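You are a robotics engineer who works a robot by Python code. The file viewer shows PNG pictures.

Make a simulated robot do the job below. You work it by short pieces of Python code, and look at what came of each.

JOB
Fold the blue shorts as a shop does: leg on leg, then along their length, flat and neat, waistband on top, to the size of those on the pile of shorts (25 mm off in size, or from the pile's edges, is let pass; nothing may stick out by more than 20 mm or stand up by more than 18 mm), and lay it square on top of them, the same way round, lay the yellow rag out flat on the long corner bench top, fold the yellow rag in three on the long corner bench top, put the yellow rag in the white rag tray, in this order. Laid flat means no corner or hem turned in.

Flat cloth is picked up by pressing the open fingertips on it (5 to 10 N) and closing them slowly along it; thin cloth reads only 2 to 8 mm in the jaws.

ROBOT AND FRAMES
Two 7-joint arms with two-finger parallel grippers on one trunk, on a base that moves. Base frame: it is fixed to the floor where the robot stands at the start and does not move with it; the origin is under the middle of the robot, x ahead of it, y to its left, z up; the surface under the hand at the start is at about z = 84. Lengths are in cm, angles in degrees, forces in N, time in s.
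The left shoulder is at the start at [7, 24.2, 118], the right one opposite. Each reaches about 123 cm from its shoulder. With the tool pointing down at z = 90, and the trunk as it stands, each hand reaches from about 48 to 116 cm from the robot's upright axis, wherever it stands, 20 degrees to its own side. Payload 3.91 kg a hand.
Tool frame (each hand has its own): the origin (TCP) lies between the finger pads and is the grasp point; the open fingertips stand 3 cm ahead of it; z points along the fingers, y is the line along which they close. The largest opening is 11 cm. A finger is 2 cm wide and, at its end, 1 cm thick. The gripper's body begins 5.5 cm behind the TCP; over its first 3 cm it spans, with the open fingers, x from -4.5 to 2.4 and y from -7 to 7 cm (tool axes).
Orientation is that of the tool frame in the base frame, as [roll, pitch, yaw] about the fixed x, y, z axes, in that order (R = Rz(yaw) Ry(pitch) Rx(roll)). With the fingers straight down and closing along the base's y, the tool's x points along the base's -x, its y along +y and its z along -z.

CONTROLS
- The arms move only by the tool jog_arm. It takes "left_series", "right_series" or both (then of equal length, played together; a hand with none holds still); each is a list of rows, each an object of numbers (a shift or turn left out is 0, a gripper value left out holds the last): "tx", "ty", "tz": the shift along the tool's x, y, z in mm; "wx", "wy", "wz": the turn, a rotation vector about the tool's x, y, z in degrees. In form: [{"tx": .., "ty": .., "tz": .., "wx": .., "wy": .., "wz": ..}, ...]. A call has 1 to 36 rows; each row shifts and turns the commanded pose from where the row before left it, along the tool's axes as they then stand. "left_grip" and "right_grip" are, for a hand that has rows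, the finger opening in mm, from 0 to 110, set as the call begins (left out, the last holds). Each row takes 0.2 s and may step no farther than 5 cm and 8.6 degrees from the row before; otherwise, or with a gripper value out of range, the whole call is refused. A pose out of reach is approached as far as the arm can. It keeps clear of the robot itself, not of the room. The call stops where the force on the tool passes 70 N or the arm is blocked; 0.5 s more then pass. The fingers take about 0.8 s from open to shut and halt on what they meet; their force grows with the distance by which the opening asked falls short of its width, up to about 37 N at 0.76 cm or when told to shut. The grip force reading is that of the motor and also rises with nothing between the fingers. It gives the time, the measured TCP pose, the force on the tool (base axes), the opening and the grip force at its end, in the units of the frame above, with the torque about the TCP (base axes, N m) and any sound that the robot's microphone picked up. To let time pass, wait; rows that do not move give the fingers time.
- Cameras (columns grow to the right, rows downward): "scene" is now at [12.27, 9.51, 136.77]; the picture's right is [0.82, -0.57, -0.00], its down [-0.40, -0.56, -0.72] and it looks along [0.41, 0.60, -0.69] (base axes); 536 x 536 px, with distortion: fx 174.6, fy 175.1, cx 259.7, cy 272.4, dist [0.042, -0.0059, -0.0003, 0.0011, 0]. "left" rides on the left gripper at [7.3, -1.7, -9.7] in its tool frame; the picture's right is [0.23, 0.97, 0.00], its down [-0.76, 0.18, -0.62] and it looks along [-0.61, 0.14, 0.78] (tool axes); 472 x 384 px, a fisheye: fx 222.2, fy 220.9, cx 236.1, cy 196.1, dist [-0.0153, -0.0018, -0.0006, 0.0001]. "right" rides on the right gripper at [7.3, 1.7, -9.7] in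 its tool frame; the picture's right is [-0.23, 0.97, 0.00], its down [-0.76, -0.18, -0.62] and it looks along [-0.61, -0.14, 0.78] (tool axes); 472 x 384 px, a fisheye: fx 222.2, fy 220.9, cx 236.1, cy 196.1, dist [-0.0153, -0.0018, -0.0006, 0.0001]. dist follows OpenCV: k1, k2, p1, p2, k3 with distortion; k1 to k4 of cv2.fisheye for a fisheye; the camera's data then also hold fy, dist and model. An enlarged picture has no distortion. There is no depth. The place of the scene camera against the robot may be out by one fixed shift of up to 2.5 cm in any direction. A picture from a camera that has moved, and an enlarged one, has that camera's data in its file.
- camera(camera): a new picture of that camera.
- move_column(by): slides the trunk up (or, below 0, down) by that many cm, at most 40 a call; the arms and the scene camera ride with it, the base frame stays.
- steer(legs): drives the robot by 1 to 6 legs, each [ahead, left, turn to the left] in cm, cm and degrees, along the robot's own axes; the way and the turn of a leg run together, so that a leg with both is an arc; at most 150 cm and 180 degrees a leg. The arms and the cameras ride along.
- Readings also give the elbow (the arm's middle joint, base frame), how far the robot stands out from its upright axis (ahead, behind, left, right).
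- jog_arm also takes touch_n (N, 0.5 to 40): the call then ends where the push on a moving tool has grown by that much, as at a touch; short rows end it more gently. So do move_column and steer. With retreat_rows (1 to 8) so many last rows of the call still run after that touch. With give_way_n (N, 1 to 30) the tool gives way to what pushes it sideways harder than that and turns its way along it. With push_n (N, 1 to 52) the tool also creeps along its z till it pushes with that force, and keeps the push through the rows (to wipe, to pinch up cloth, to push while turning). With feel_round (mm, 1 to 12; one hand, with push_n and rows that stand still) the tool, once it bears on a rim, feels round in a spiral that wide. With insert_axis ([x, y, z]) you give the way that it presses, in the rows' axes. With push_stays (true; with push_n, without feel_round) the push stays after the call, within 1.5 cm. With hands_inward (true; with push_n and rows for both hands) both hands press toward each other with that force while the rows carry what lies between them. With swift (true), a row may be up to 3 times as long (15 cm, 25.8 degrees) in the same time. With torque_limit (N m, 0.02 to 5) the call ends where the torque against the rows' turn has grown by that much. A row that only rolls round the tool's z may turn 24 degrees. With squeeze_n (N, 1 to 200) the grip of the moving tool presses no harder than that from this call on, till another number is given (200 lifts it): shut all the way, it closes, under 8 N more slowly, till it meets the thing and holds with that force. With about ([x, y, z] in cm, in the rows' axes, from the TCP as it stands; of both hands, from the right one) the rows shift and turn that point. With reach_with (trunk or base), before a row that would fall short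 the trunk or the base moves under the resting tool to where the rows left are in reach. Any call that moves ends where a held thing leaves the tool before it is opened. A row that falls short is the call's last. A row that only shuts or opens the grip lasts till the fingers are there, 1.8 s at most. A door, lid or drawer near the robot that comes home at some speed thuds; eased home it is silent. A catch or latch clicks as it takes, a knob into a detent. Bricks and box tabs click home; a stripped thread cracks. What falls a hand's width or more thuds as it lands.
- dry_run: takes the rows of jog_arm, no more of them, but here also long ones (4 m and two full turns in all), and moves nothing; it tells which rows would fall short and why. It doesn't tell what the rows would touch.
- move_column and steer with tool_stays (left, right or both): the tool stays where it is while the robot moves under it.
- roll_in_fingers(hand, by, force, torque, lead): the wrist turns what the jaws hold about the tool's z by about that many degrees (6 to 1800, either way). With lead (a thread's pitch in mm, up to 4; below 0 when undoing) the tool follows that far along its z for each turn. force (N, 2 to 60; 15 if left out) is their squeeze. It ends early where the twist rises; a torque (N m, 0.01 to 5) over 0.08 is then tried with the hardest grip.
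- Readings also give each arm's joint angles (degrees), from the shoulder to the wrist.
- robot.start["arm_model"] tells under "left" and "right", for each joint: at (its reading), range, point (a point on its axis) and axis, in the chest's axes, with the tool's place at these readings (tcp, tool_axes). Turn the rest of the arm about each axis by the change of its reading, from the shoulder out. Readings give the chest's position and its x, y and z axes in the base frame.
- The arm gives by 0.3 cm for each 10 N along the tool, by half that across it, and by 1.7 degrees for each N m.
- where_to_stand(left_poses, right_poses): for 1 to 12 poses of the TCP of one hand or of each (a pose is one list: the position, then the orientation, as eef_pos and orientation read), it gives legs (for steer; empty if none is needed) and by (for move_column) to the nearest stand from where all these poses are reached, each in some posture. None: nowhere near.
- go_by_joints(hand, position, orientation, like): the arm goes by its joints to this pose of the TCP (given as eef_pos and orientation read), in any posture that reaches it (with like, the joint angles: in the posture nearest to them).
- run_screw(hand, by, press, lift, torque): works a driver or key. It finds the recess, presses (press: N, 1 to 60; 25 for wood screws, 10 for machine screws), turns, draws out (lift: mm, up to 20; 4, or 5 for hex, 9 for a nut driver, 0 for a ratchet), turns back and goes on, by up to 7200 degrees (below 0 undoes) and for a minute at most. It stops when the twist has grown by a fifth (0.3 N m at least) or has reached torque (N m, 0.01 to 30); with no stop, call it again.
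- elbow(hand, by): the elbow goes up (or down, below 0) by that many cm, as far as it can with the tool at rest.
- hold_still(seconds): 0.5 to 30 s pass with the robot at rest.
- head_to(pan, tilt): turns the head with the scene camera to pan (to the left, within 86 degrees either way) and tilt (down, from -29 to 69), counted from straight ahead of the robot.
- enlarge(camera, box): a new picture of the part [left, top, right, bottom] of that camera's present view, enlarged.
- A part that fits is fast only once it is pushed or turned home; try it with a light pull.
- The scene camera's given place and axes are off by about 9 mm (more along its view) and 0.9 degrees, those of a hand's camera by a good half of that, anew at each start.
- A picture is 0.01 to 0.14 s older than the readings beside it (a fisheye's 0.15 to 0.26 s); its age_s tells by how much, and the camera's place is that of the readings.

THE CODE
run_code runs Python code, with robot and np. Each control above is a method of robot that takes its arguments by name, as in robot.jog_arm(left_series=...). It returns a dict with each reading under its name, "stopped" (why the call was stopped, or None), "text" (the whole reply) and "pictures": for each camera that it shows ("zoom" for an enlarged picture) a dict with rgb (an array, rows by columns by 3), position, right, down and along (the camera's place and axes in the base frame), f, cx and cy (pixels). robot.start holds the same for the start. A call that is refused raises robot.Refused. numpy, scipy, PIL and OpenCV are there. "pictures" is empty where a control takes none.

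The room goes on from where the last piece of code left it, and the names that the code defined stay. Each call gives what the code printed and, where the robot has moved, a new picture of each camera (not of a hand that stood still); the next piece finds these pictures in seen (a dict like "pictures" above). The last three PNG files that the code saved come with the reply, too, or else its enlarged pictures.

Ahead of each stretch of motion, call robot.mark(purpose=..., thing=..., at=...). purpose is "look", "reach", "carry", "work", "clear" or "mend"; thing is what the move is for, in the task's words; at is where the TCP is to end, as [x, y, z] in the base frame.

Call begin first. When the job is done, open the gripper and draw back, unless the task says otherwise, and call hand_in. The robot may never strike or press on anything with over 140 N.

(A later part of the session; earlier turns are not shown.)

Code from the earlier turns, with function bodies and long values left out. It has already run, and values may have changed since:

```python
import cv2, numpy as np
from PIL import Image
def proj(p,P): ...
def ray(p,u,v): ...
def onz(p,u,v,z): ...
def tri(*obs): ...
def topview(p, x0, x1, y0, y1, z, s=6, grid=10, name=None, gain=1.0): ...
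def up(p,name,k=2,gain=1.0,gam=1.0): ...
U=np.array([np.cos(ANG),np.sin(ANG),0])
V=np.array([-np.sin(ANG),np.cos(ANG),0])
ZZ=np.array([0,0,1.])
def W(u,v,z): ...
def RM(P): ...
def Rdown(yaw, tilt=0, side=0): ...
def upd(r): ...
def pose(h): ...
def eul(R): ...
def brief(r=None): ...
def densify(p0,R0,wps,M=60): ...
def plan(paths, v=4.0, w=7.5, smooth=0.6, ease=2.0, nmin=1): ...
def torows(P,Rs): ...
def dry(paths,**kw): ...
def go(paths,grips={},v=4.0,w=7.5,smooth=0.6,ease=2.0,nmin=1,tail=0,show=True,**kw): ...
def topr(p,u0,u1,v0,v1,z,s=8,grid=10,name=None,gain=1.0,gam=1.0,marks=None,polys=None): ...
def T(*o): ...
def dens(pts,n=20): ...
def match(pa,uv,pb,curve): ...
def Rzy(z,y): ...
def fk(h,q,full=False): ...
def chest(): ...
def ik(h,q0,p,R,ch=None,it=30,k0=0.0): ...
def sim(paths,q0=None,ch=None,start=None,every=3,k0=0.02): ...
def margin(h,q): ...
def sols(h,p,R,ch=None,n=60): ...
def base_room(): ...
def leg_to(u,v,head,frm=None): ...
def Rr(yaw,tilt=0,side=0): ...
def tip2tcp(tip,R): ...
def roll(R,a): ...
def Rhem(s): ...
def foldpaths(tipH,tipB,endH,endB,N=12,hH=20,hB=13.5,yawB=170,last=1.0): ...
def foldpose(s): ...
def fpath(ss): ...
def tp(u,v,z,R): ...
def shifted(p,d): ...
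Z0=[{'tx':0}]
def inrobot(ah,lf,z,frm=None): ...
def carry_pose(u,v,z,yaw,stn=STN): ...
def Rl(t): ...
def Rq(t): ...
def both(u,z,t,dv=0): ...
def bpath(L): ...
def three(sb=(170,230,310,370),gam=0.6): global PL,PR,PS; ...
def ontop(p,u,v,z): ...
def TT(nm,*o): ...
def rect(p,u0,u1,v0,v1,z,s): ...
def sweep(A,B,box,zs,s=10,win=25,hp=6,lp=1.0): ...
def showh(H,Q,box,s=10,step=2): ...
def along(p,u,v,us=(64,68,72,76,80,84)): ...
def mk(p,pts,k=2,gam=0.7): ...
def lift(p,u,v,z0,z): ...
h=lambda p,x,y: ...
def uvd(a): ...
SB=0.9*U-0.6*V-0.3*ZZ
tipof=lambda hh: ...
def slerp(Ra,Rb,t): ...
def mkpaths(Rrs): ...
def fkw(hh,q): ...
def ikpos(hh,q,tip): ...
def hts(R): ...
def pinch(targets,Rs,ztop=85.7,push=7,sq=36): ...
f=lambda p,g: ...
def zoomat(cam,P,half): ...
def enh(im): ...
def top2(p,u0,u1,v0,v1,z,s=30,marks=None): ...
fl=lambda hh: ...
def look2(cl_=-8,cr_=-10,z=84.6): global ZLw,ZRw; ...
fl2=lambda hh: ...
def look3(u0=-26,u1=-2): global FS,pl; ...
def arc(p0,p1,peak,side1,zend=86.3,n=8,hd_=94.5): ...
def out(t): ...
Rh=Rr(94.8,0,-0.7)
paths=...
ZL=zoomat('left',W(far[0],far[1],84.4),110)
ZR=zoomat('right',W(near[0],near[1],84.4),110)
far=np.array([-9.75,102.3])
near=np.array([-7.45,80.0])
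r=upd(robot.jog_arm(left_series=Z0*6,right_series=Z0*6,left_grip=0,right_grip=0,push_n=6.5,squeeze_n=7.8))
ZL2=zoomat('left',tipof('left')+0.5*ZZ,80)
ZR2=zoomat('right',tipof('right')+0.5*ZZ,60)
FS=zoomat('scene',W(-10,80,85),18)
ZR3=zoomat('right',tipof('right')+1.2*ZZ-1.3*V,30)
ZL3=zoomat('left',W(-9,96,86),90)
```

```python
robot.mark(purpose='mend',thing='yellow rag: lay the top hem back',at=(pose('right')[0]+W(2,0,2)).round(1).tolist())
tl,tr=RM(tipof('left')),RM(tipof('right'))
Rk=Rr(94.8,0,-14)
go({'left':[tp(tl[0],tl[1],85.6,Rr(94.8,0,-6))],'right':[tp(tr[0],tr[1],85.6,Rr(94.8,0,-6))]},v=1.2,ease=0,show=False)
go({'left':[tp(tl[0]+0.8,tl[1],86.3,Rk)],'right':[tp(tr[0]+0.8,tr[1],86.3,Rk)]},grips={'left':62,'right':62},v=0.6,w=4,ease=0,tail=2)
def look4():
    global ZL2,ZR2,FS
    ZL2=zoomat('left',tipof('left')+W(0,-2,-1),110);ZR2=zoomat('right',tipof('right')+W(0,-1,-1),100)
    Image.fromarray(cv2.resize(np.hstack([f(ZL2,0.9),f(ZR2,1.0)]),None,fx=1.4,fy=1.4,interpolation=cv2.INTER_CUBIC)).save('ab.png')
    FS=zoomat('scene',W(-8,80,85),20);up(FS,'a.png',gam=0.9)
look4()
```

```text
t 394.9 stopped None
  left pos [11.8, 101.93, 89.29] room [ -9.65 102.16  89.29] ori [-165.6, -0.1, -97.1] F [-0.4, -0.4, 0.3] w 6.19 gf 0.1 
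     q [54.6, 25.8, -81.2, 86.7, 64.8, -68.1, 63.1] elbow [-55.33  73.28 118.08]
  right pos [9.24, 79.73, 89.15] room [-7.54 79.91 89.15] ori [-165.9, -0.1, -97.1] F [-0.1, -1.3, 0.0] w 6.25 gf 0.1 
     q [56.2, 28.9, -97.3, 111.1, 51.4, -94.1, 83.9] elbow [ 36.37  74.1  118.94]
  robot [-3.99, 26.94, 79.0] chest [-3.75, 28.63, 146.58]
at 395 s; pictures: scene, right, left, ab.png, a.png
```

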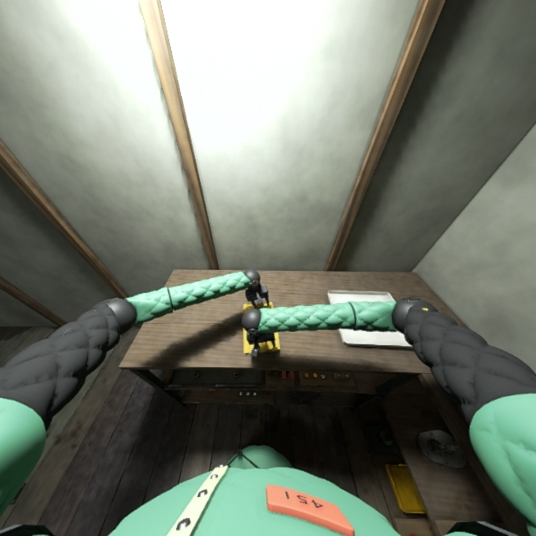

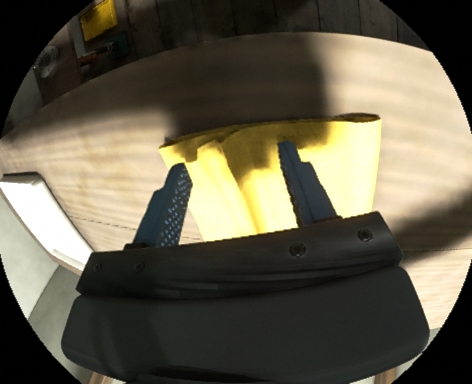

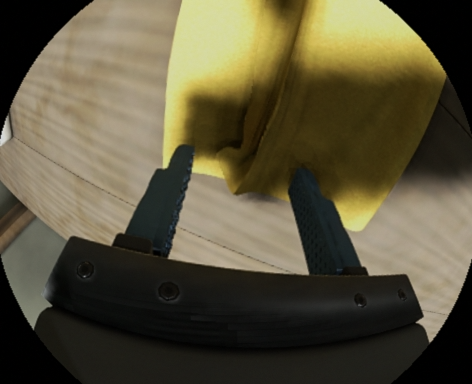

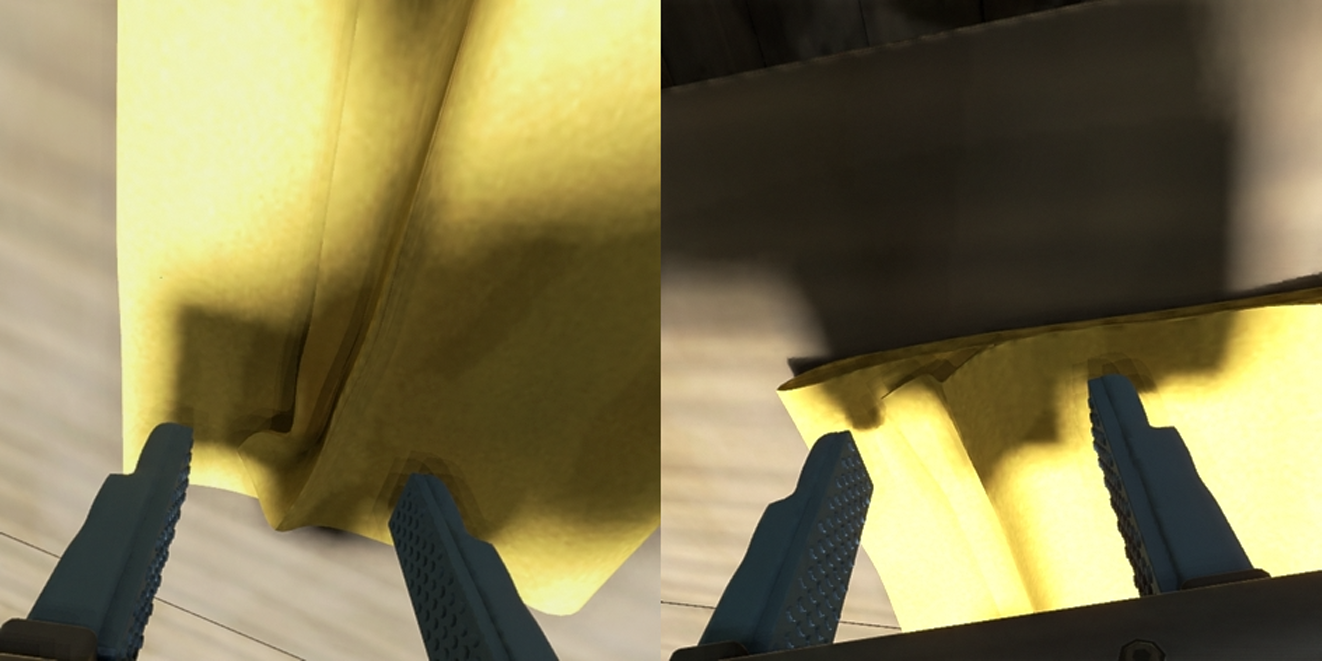

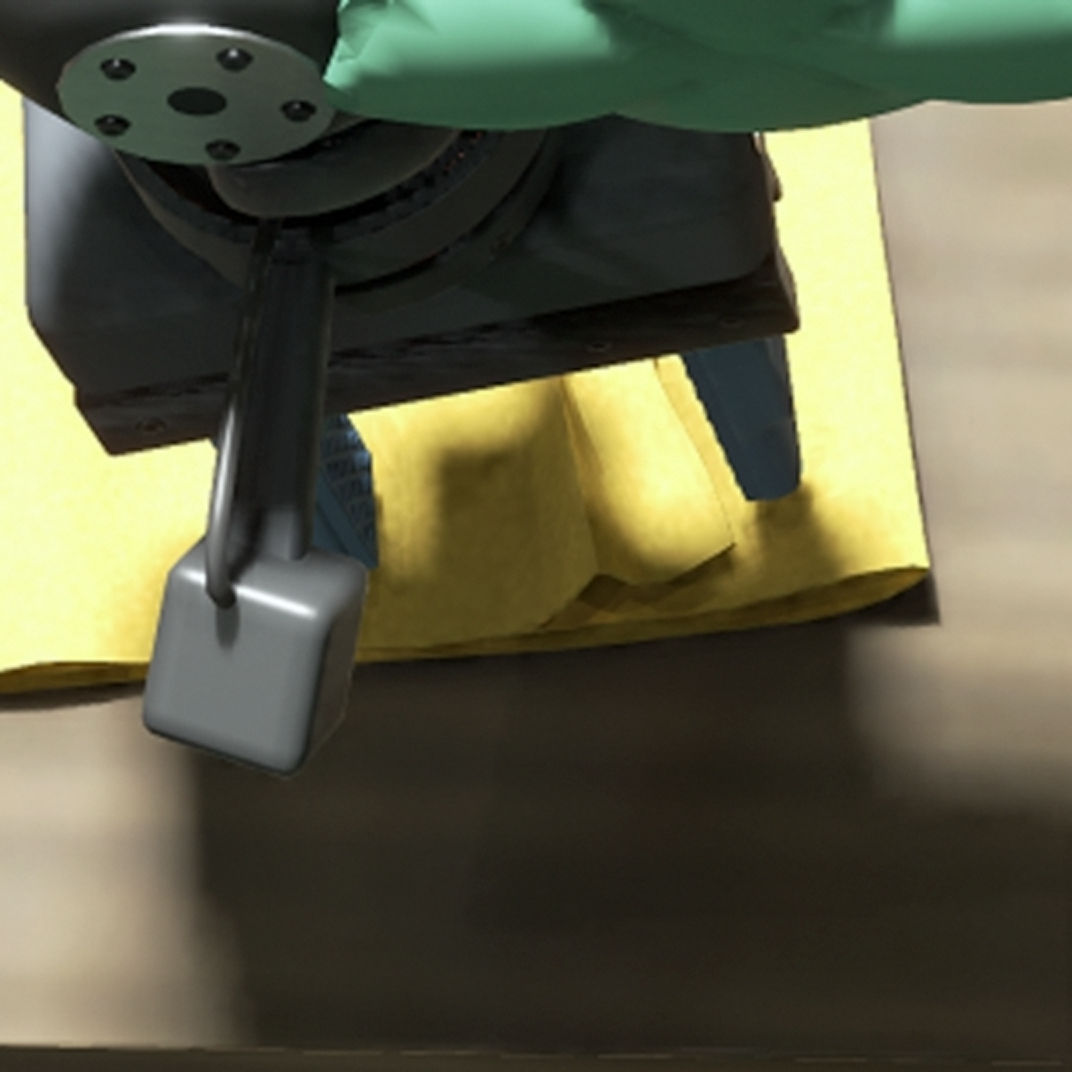

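```python
Rk=Rr(94.8,0,-9)
def sw(u0,v0,u1):
    g=lambda u_:v0+(u_-u0)*np.tan(np.radians(4.8))
    return [tp(u0,v0,85.55,Rk),tp(u1-1.0,g(u1-1),85.55,Rk),tp(u1+0.8,g(u1+.8),86.2,Rk),tp(u1+1.5,g(u1+1.5),88.5,Rk)]
paths={'left':sw(-8.6,101.3,-1.9),'right':sw(-6.6,81.0,0.3)}
go(paths,v=1.1,ease=0.7,smooth=0.3,tail=2)
FS=zoomat('scene',W(-10,90,85),42);up(FS,'a.png',gam=1.1)
ZL2=zoomat('left',W(-7,98,85),130);ZR2=zoomat('right',W(-6,81,85),100)
Image.fromarray(cv2.resize(np.hstack([f(ZL2,1.0),f(ZR2,1.3)]),None,fx=1.4,fy=1.4,interpolation=cv2.INTER_CUBIC)).save('ab.png')
```

```text
t 398.4 stopped None
  left pos [20.34, 99.77, 91.5] room [ -0.85 101.82  91.5 ] ori [-171.1, 0.0, -97.1] F [0.5, 0.2, 0.1] w 6.19 gf 0.1 
     q [57.8, 17.1, -83.6, 83.3, 62.5, -74.4, 69.6] elbow [-47.25  76.69 119.05]
  right pos [18.24, 79.51, 91.39] room [ 1.31 81.56 91.39] ori [-171.0, 0.0, -97.3] F [0.1, 0.8, 0.6] w 6.25 gf 0.1 
     q [57.6, 40.2, -95.7, 116.4, 52.7, -87.2, 77.8] elbow [ 45.7   70.5  123.08]
  robot [-4.0, 26.94, 79.1] chest [-3.66, 28.61, 146.56]
at 398 s; pictures: scene, right, left, a.png, ab.png
```

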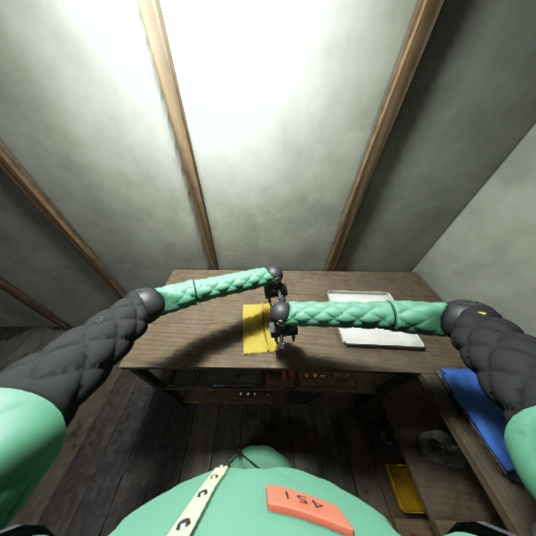

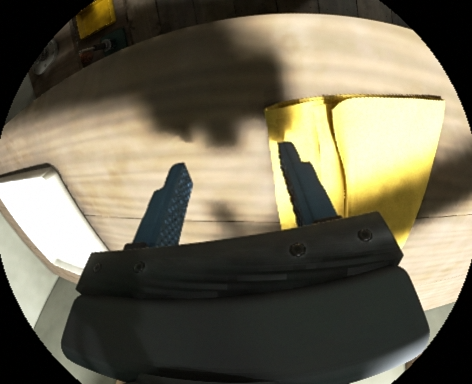

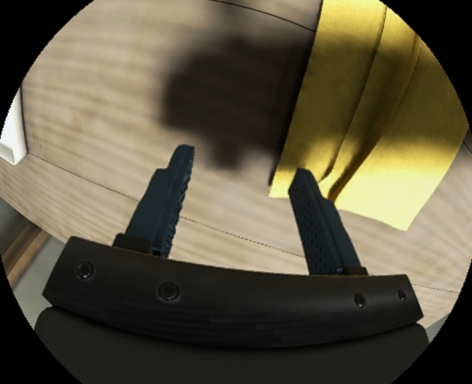

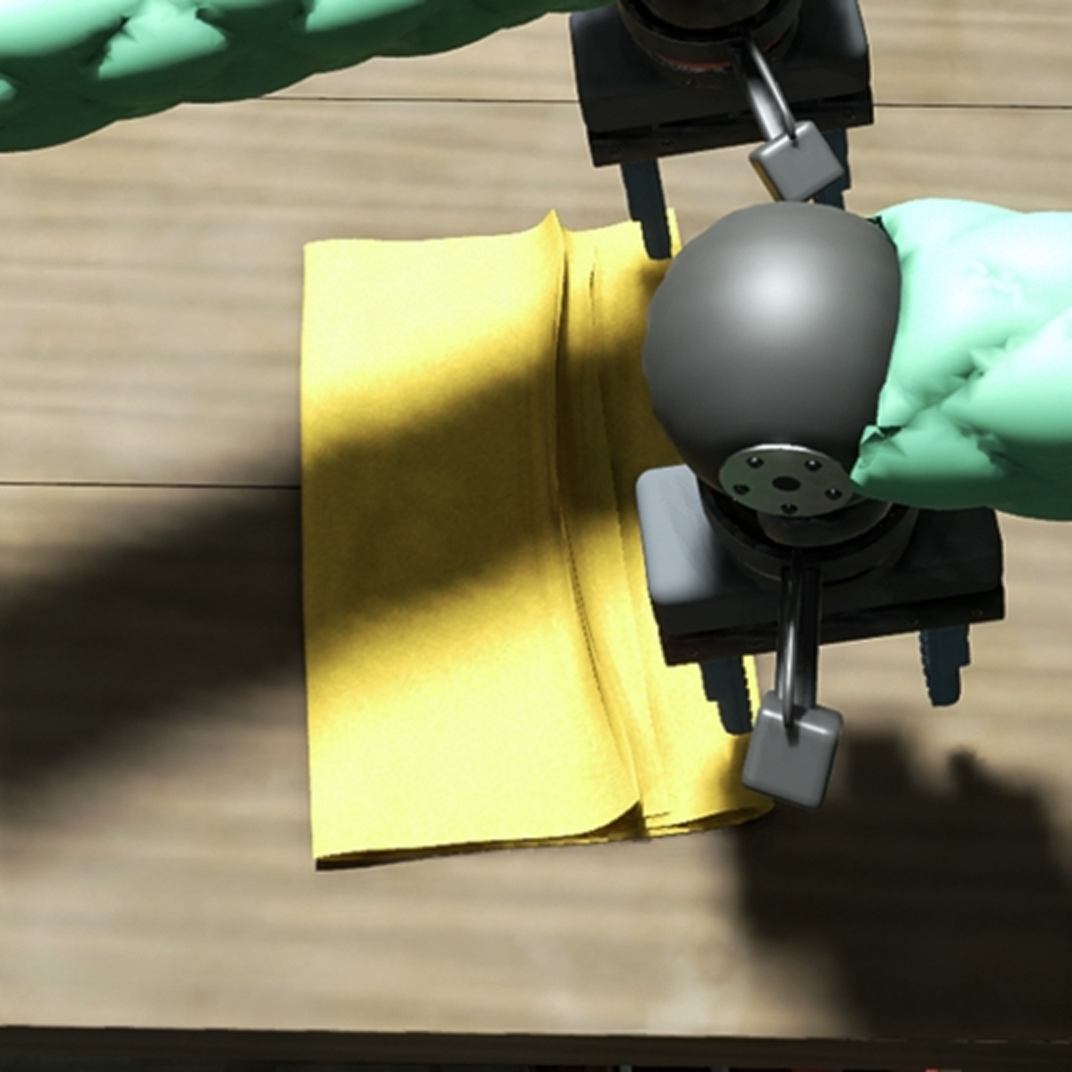

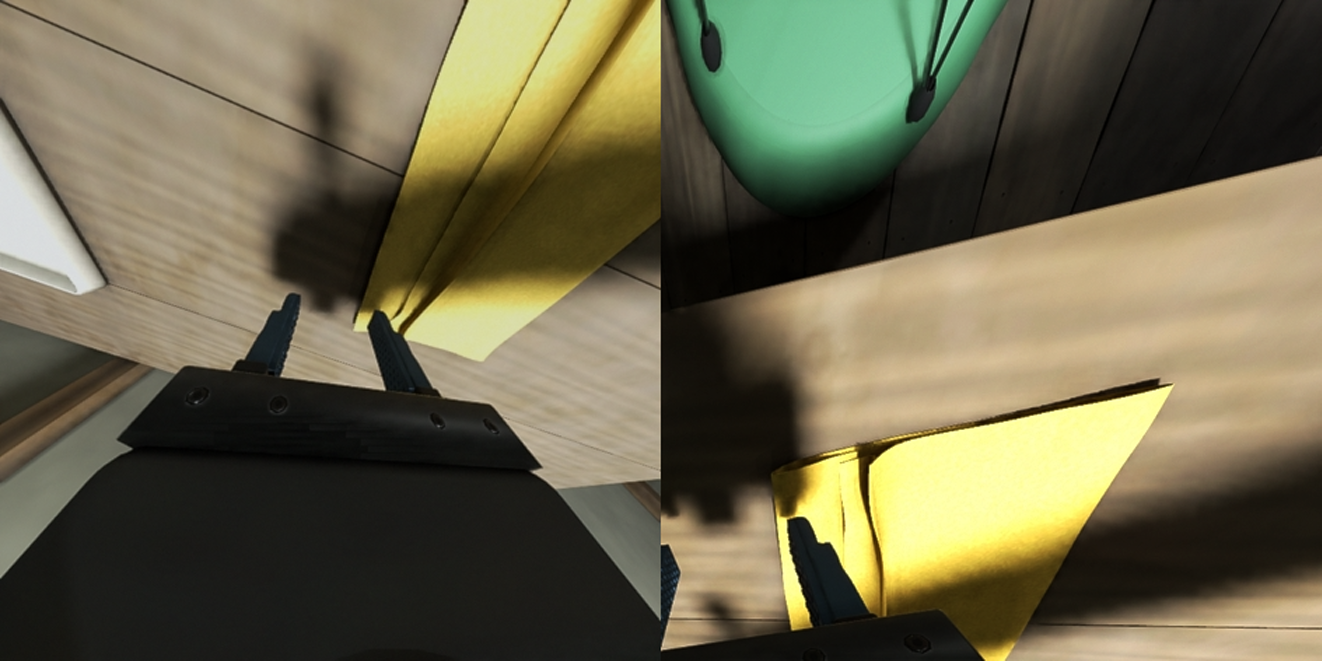

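```python
topr(shifted(FS,SB),-32,8,70,110,84.5,s=20,grid=2,gam=1.2,name='top.png');
for px in [(315,858),(304,243),(301,485),(773,806),(675,210)]: print(RM(onz(shifted(FS,SB),px[0]/2,px[1]/2,84.6)))
pc=np.array([-13.2,90.6])
def dragpath(pc,z,h0=5.0,ue=-8.5,ve=73.4):
    out=[]
    for t in np.linspace(0,1,7)[1:]:
        out.append(tp(pc[0]+(ue-pc[0])*t**1.5,pc[1]+(ve+4.5-pc[1])*t**1.3,z,Rr(h0+(90-h0)*t,0,0)))
    return out+[tp(ue,ve,z,Rr(90,0,0))]
L_=[tp(-7,97,90,Rr(50,0,-4)),tp(pc[0],pc[1],87,Rr(5,0,0))]+dragpath(pc,84.4)+[tp(-12,72,89,Rr(70,0,0)),tp(-18,68,89,Rr(30,0,25)),tp(-19,67.5,87,Rr(0,0,50)),tp(-19,70.8,84.4,Rr(0,0,50))]
R_=[tp(10,78,92,Rr(115,0,-9)),tp(18,76,94,Rr(140,0,-10))]+[tp(18,76,94,Rr(140,0,-10))]*7+[tp(12,72,92,Rr(155,0,-20)),tp(5,68,89,Rr(172,0,-38)),tp(2,67.5,87,Rr(180,0,-50)),tp(2,70.8,84.4,Rr(180,0,-50))]
sim({'left':L_,'right':R_});dry({'left':L_,'right':R_});
```

```text
[-16.83  76.86  84.6 ]
[-19.6  103.86  84.6 ]
[-18.66  91.76  84.6 ]
[-0.38 79.   84.6 ]
[ -3.   105.97  84.6 ]
left 0.0 err 0.0 [ 58.  17. -83.  82.  63. -74.  69.] elbow [-47.  77. 119.] wrist [ -4. 102. 110.]
left 1.0 err 0.0 [ 63.  24. -91.  91.  68. -77.  29.] elbow [-53.  78. 123.] wrist [ -8.  98. 112.]
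left 2.0 err 0.0 [ 63.  30. -98. 101.  62. -74. -10.] elbow [-58.  75. 124.] wrist [-13.  91. 109.]
left 3.0 err 0.0 [ 59.  30. -96. 100.  59. -75.   4.] elbow [-58.  74. 121.] wrist [-13.  89. 106.]
left 4.0 err 0.0 [ 57.  30. -94. 102.  57. -77.  19.] elbow [-58.  73. 120.] wrist [-12.  88. 106.]
left 5.0 err 0.0 [ 55.  30. -93. 104.  55. -79.  35.] elbow [-58.  72. 118.] wrist [-12.  85. 106.]
left 6.0 err 0.0 [ 53.  30. -92. 106.  53. -80.  51.] elbow [-58.  71. 117.] wrist [-11.  83. 106.]
left 7.0 err 0.0 [ 51.  29. -92. 109.  51. -82.  67.] elbow [-58.  70. 116.] wrist [-10.  81. 106.]
left 8.0 err 0.0 [ 50.  29. -92. 111.  49. -83.  84.] elbow [-57.  70. 115.] wrist [ -9.  78. 106.]
left 9.0 err 0.0 [ 49.  29. -95. 115.  47. -84.  88.] elbow [-58.  69. 114.] wrist [ -9.  73. 106.]
left 10.0 err 0.0 [ 55.  34. -98. 122.  50. -83.  72.] elbow [-61.  71. 119.] wrist [-12.  72. 111.]
left 11.0 err 0.0 [  61.   31. -117.  130.   26.  -97.   50.] elbow [-60.  73. 122.] wrist [-13.  60. 109.]
left 12.0 err 0.0 [  48.   38. -120.  130.  -20.  -95.   22.] elbow [-65.  64. 116.] wrist [-19.  51. 101.]
left 13.0 err 0.0 [  42.   40. -111.  125.  -22.  -89.   16.] elbow [-66.  60. 113.] wrist [-19.  54.  99.]
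right 0.0 err 0.0 [ 58.  40. -96. 115.  53. -87.  77.] elbow [ 46.  71. 122.] wrist [ -2.  81. 110.]
right 1.0 err 0.0 [ 61.  51. -99. 125.  50. -84.  57.] elbow [ 54.  67. 128.] wrist [  7.  77. 114.]
right 2.0 err 0.0 [  61.   62. -100.  131.   46.  -78.   29.] elbow [ 61.  59. 132.] wrist [ 16.  73. 116.]
right 3.0 err 0.0 [ 59.  63. -98. 131.  45. -79.  28.] elbow [ 61.  59. 131.] wrist [ 16.  73. 116.]
right 4.0 err 0.0 [ 58.  63. -97. 131.  45. -79.  27.] elbow [ 61.  58. 131.] wrist [ 16.  73. 116.]
right 5.0 err 0.0 [ 57.  63. -95. 131.  45. -80.  27.] elbow [ 61.  58. 130.] wrist [ 16.  73. 116.]
right 6.0 err 0.0 [ 56.  63. -94. 131.  45. -80.  27.] elbow [ 61.  58. 130.] wrist [ 16.  73. 116.]
right 7.0 err 0.0 [ 55.  63. -93. 131.  45. -80.  27.] elbow [ 61.  57. 130.] wrist [ 16.  73. 116.]
right 8.0 err 0.0 [ 54.  63. -93. 131.  45. -80.  26.] elbow [ 61.  57. 130.] wrist [ 16.  73. 116.]
right 9.0 err 0.0 [ 54.  63. -92. 131.  45. -81.  26.] elbow [ 61.  57. 130.] wrist [ 16.  73. 116.]
right 10.0 err 0.0 [ 50.  56. -98. 135.  26. -87.  24.] elbow [ 57.  60. 124.] wrist [  9.  65. 113.]
right 11.0 err 0.0 [  41.   48. -104.  135.   -7.  -93.   17.] elbow [ 52.  59. 116.] wrist [  3.  55. 106.]
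right 12.0 err 0.0 [  32.   46. -102.  131.  -27.  -90.   11.] elbow [ 51.  55. 112.] wrist [  2.  51. 101.]
right 13.0 err 0.0 [ 29.  46. -97. 126. -26. -85.   9.] elbow [ 51.  54. 111.] wrist [ 2. 54. 99.]
42 rows: every row is in reach
at 398 s; pictures: scene, top.png
```

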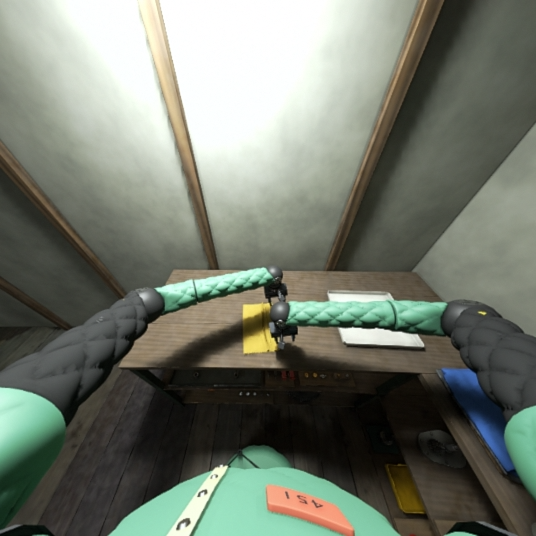

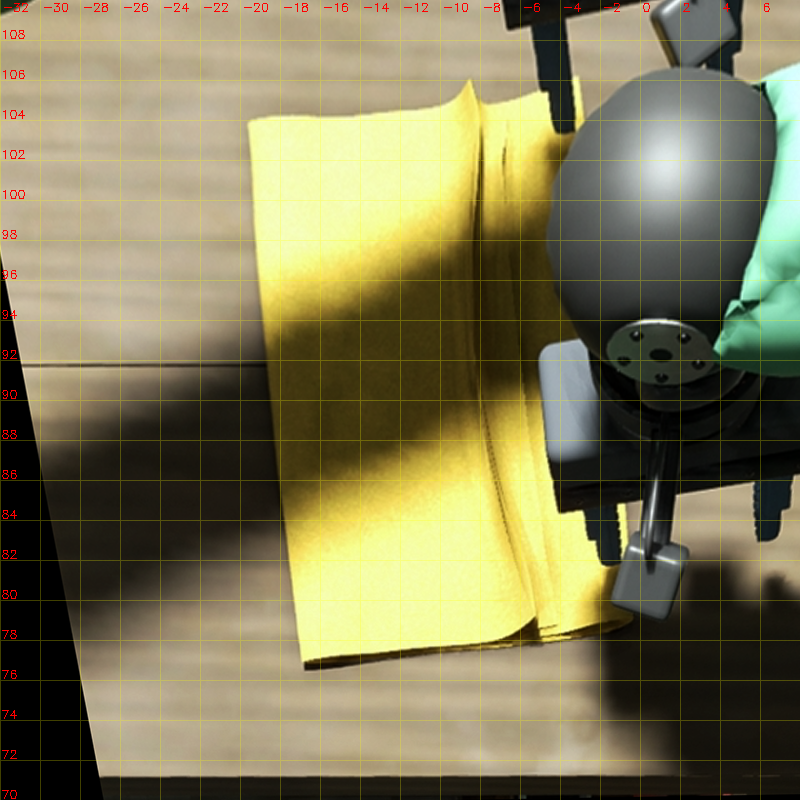

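```python
pc=np.array([-13.9,90.9]);Rd=Rr(5.8,0,0)
robot.mark(purpose='carry',thing='folded yellow rag: slide its fold out over the bench edge to grip all layers',at=tp(-8.5,73.5,84.4,Rr(90))[0].round(1).tolist())
go({'left':[tp(-7,97,90,Rr(50,0,-4)),tp(pc[0]+1,pc[1]+0.6,88,Rr(14,0,0)),tp(pc[0],pc[1],85.9,Rd)],
    'right':[tp(8,78,92,Rr(115,0,-9)),tp(13.5,74,93,Rr(138,0,-13)),tp(15,72,93,Rr(145,0,-15))]},grips={'left':110},ease=1.2,show=False)
r=go({'left':[tp(pc[0],pc[1],83.6,Rd)]},v=0.45,ease=0,touch_n=4,show=False);print(r['stopped'])
r=upd(robot.jog_arm(left_series=Z0*2,push_n=7));print(RM(tipof('left')),r['left_ft_force'],r['left_ft_torque'])
z_=RM(tipof('left'))[2]
r=go({'left':dragpath(pc,z_,h0=5.8,ve=73.5)},v=1.6,w=5.5,ease=1.5,push_n=7,tail=1);print(r['left_ft_torque'])
FS=zoomat('scene',W(-8,78,85),45);up(FS,'a.png',gam=1.1)
topr(shifted(FS,SB),-28,12,62,94,84.5,s=22,grid=2,gam=1.2,name='top.png');
```

```text
stopped in row 6 (left hand): the force on the tool changed by as much as was asked; the commanded pose now lies on the row's line, as far along as the tool got
[-13.84  90.84  84.37] [-0.5, 1.4, 5.4] [-0.04, 0.03, 0.0]
t 409.0 stopped None
  left pos [6.85, 73.77, 87.26] room [-8.64 73.58 87.26] ori [-180.0, -0.4, -102.5] F [0.8, 1.8, 6.9] w 11.03 gf 0.0 
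     q [43.2, 29.4, -87.9, 114.9, 44.2, -88.0, 84.0] elbow [-58.1   65.77 110.99]
  right pos [29.29, 66.68, 96.04] room [14.79 71.31 96.04] ori [-164.8, 0.0, -47.2] F [0.4, -0.4, 0.4] w 6.25 gf 0.0 
     q [63.5, 59.1, -109.6, 135.9, 35.0, -81.2, 35.2] elbow [ 58.54  61.2  131.87]
  robot [-4.0, 26.94, 79.1] chest [-3.64, 28.16, 146.56]
[0.05, -0.04, 0.01]
at 409 s; pictures: scene, right, left, a.png, top.png
```

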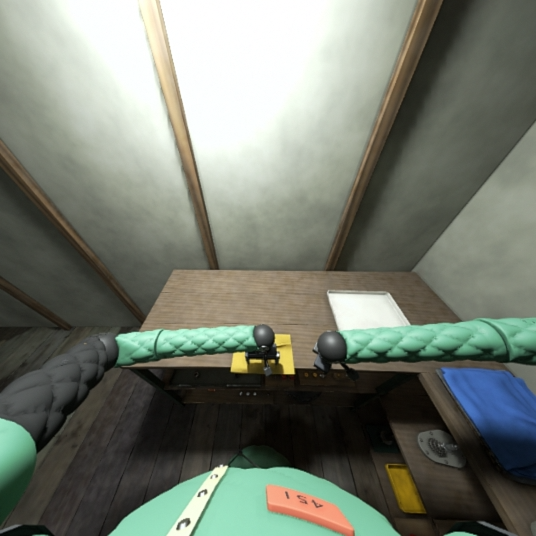

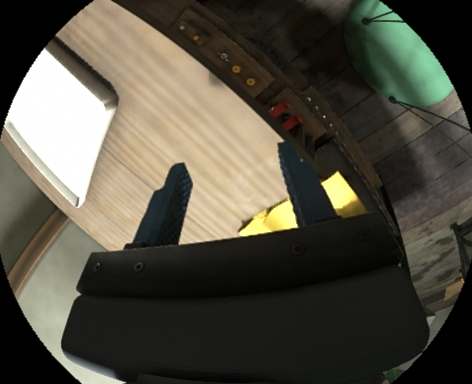

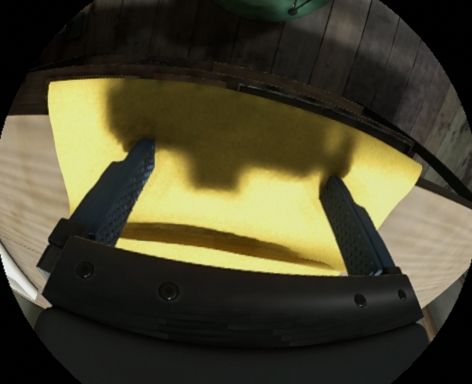

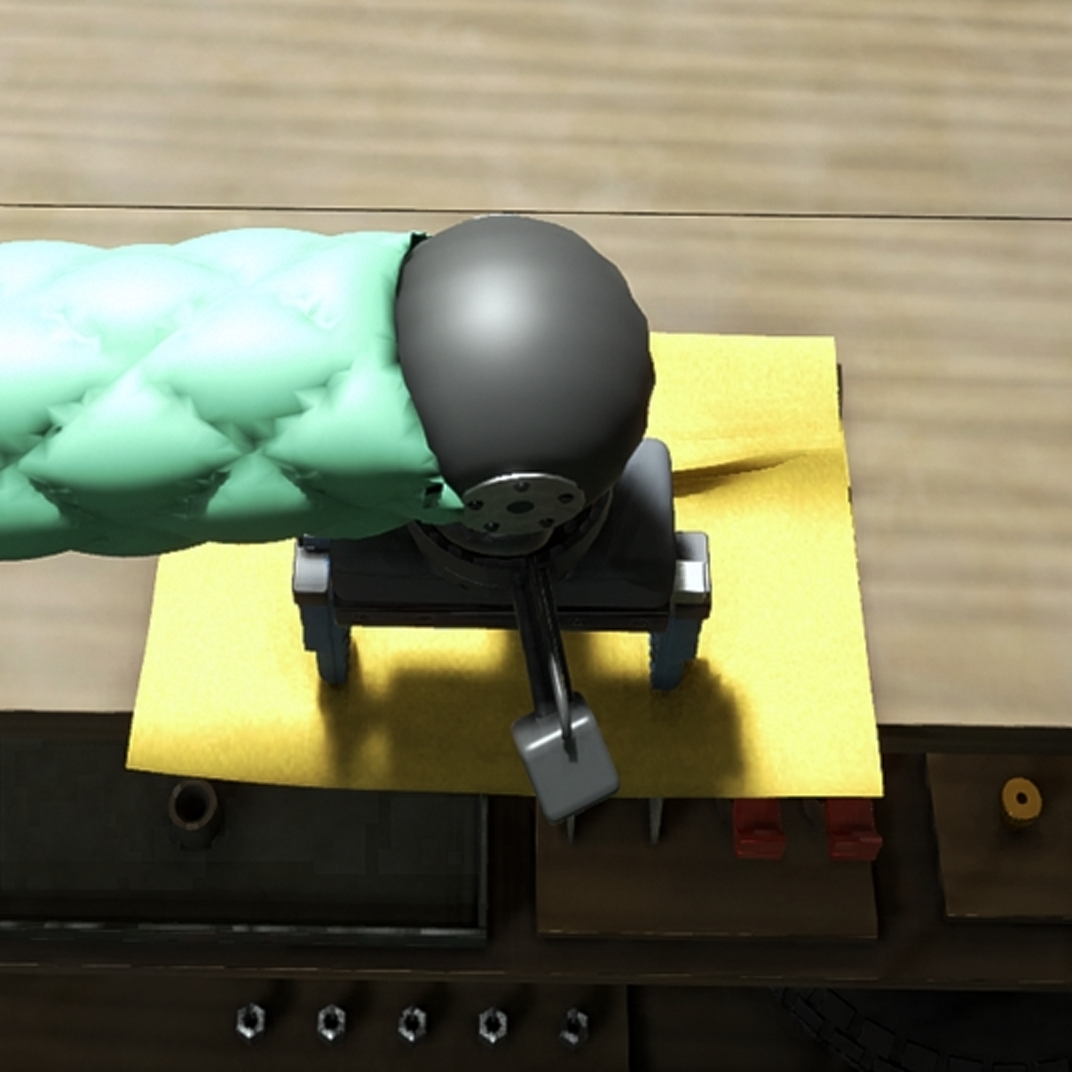

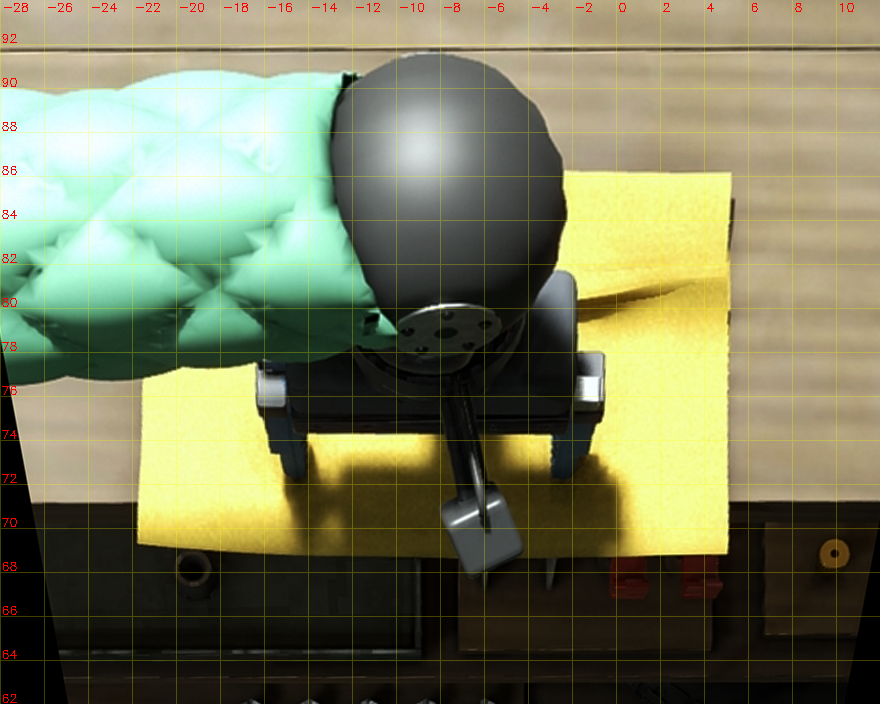

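```python
pL,RLh=pose('left')
go({'left':[(pL-0.6*V,RLh)]},v=0.6,ease=0,push_n=6,show=False)
RcL,RcR=Rr(0,0,52),Rr(180,0,-52)
d=RM(RcL[:,2]);print(d)
gL=np.array([-19.1,70.8,84.35]);gR=np.array([2.5,70.8,84.35])
pre=lambda g,k:g-k*d
pL,RLh=pose('left')
robot.mark(purpose='reach',thing='folded yellow rag: both ends of its fold',at=tp(*gR,RcR)[0].round(1).tolist())
paths={'left':[tp(-11,71.5,89.5,Rr(72,0,3)),tp(-17,68,90,Rr(28,0,28)),tp(*pre(gL,5.5),RcL)],
       'right':[tp(12,70.5,92,Rr(153,0,-22)),tp(6,67.5,90.5,Rr(170,0,-39)),tp(*pre(gR,5.5),RcR)]}
go({'left':[(pL+1.5*ZZ,RLh)]},v=1.6,ease=0,show=False)
r=dry(paths)
if 'every row' in r['text']:
    go(paths,grips={'left':74,'right':74},ease=1.2,tail=2)
    ZL=zoomat('left',W(*gL),90);ZR=zoomat('right',W(*gR),90)
    e=[W(u_,71.3,84.0) for u_ in np.arange(-32,16,2.0)]
    Image.fromarray(np.hstack([mk(ZL,e+[W(*gL)],k=1.5,gam=0.8),mk(ZR,e+[W(*gR)],k=1.5,gam=0.8)])).save('ab.png')
    FS=zoomat('scene',W(-8,78,85),45);up(FS,'a.png',gam=1.1)
```

```text
[ 0.    0.79 -0.62]
16 rows: every row is in reach
t 414.6 stopped None
  left pos [-5.26, 66.63, 89.48] room [-19.    64.08  89.48] ori [127.9, 0.2, 168.1] F [-0.3, 0.2, 0.0] w 7.39 gf 0.1 
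     q [56.9, 31.5, -131.6, 130.5, -17.6, -101.9, 32.0] elbow [-60.72  70.44 118.79]
  right pos [15.59, 62.16, 89.38] room [ 2.33 64.04 89.38] ori [-127.9, 0.0, -12.0] F [-0.7, 0.0, 0.0] w 7.43 gf 0.1 
     q [49.1, 41.0, -124.0, 132.0, -24.3, -98.0, 25.0] elbow [ 47.1   64.85 116.94]
  robot [-4.0, 26.94, 79.1] chest [-3.87, 28.12, 146.54]
at 415 s; pictures: scene, right, left, ab.png, a.png
```

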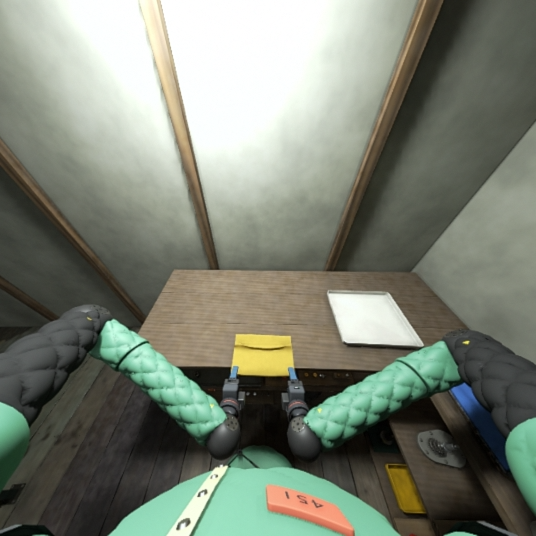

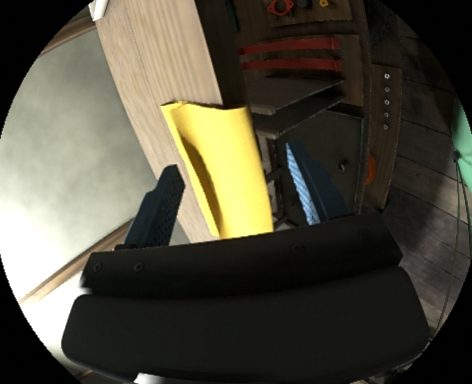

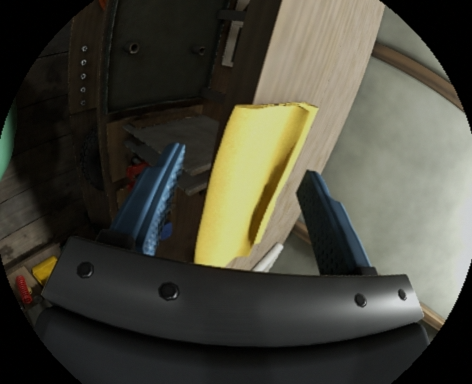

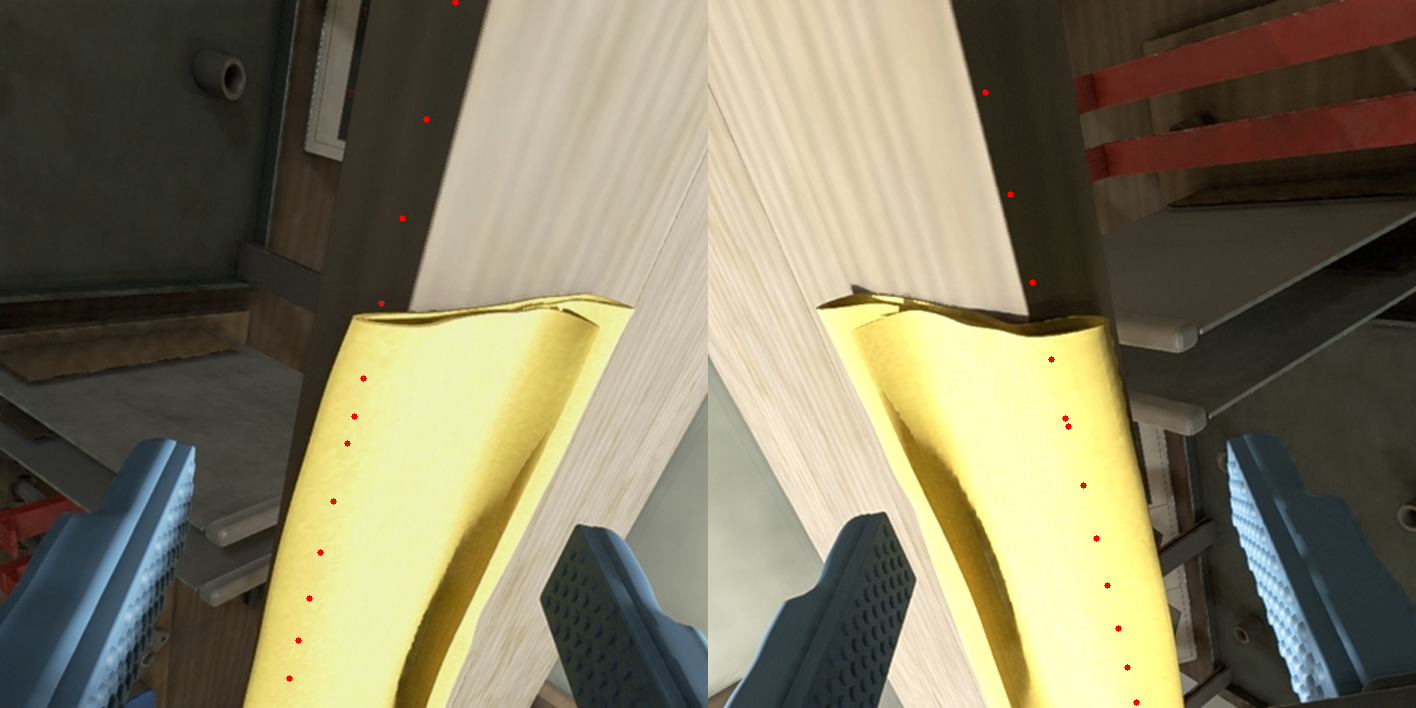

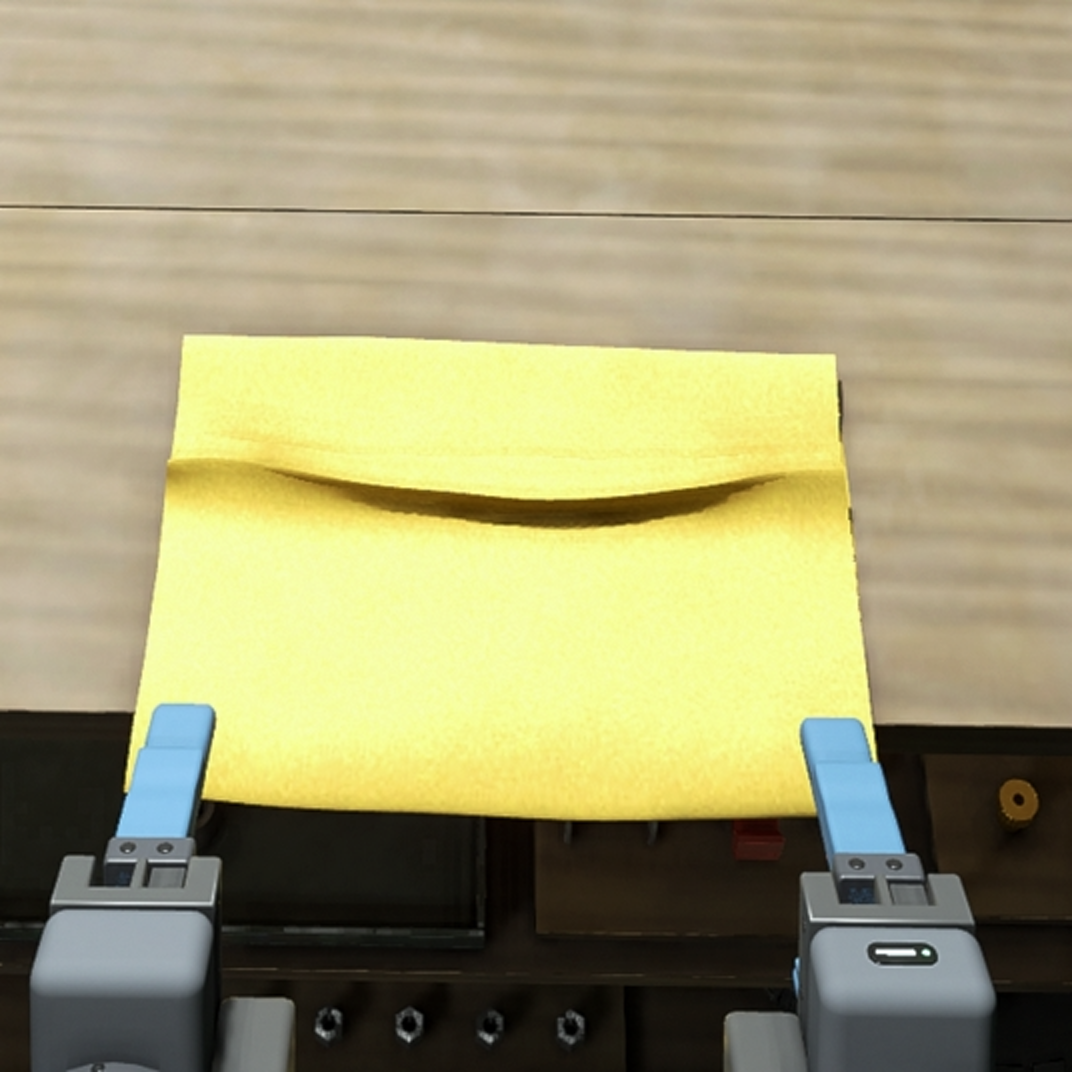

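```python
FSs=shifted(FS,SB)
for hh,Zp,px,u_ in (('left',ZL,(355/1.5,316/1.5),-21.8),('right',ZR,(399/1.5,322/1.5),5.1)):
    o=Zp['position'];dd=ray(Zp,*px)
    for uu in (u_-0.3,u_,u_+0.3):
        X=o+dd*(uu-o@U)/(dd@U);p,R=pose(hh);print(hh,RM(X),(R.T@(X-p)).round(1))
print(T((ZL,355/1.5,316/1.5),(FSs,123/2,791/2)))
print(T((ZR,399/1.5,322/1.5),(FSs,881/2,812/2)))
```

```text
left [-22.1   69.14  84.78] [ 3.1 -0.6  6.9]
left [-21.8   70.09  84.12] [ 2.8 -0.5  8. ]
left [-21.5   71.04  83.47] [ 2.5 -0.5  9.2]
right [ 4.8  69.65 83.12] [2.5 1.5 8.3]
right [ 5.1  68.78 83.78] [2.8 1.5 7.2]
right [ 5.4  67.91 84.45] [3.1 1.5 6.1]
(array([-21.96,  68.56,  84.98]), [0.32, 0.32])
(array([ 5.12, 68.54, 83.92]), [0.06, 0.06])
at 415 s; pictures: none, as the robot has not moved
```

```python
gL=np.array([-19.2,70.95,84.45]);gR=np.array([2.6,70.9,84.25])
r=go({'left':[tp(*gL,RcL)],'right':[tp(*gR,RcR)]},v=1.6,ease=1,show=False)
r=upd(robot.jog_arm(left_series=Z0*5,right_series=Z0*5,left_grip=0,right_grip=0,squeeze_n=20));brief(r)
ZL=zoomat('left',W(*gL),70);ZR=zoomat('right',W(*gR),70)
Image.fromarray(np.hstack([mk(ZL,[],k=1.5,gam=0.9),mk(ZR,[],k=1.5,gam=0.9)])).save('ab.png')
FS=zoomat('scene',W(-8,78,85),45);up(FS,'a.png',gam=1.1)
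```

```text
t 420.8 stopped None
  left pos [-4.61, 71.3, 86.64] room [-19.33  68.78  86.64] ori [127.2, -0.2, 168.3] F [0.4, 2.0, 7.7] w 0.46 gf 19.9 
     q [52.6, 35.3, -123.8, 125.1, -19.5, -94.2, 26.5] elbow [-63.29  66.97 117.06]
  right pos [16.91, 66.52, 86.28] room [ 2.71 68.58 86.28] ori [-128.1, 0.3, -12.1] F [-0.3, 0.6, 0.6] w 1.35 gf 19.3 
     q [50.2, 41.4, -121.9, 126.6, -21.9, -91.2, 26.0] elbow [ 47.3   65.33 117.87]
  robot [-4.0, 26.94, 79.1] chest [-3.93, 28.23, 146.45]
at 421 s; pictures: scene, right, left, ab.png, a.png
```

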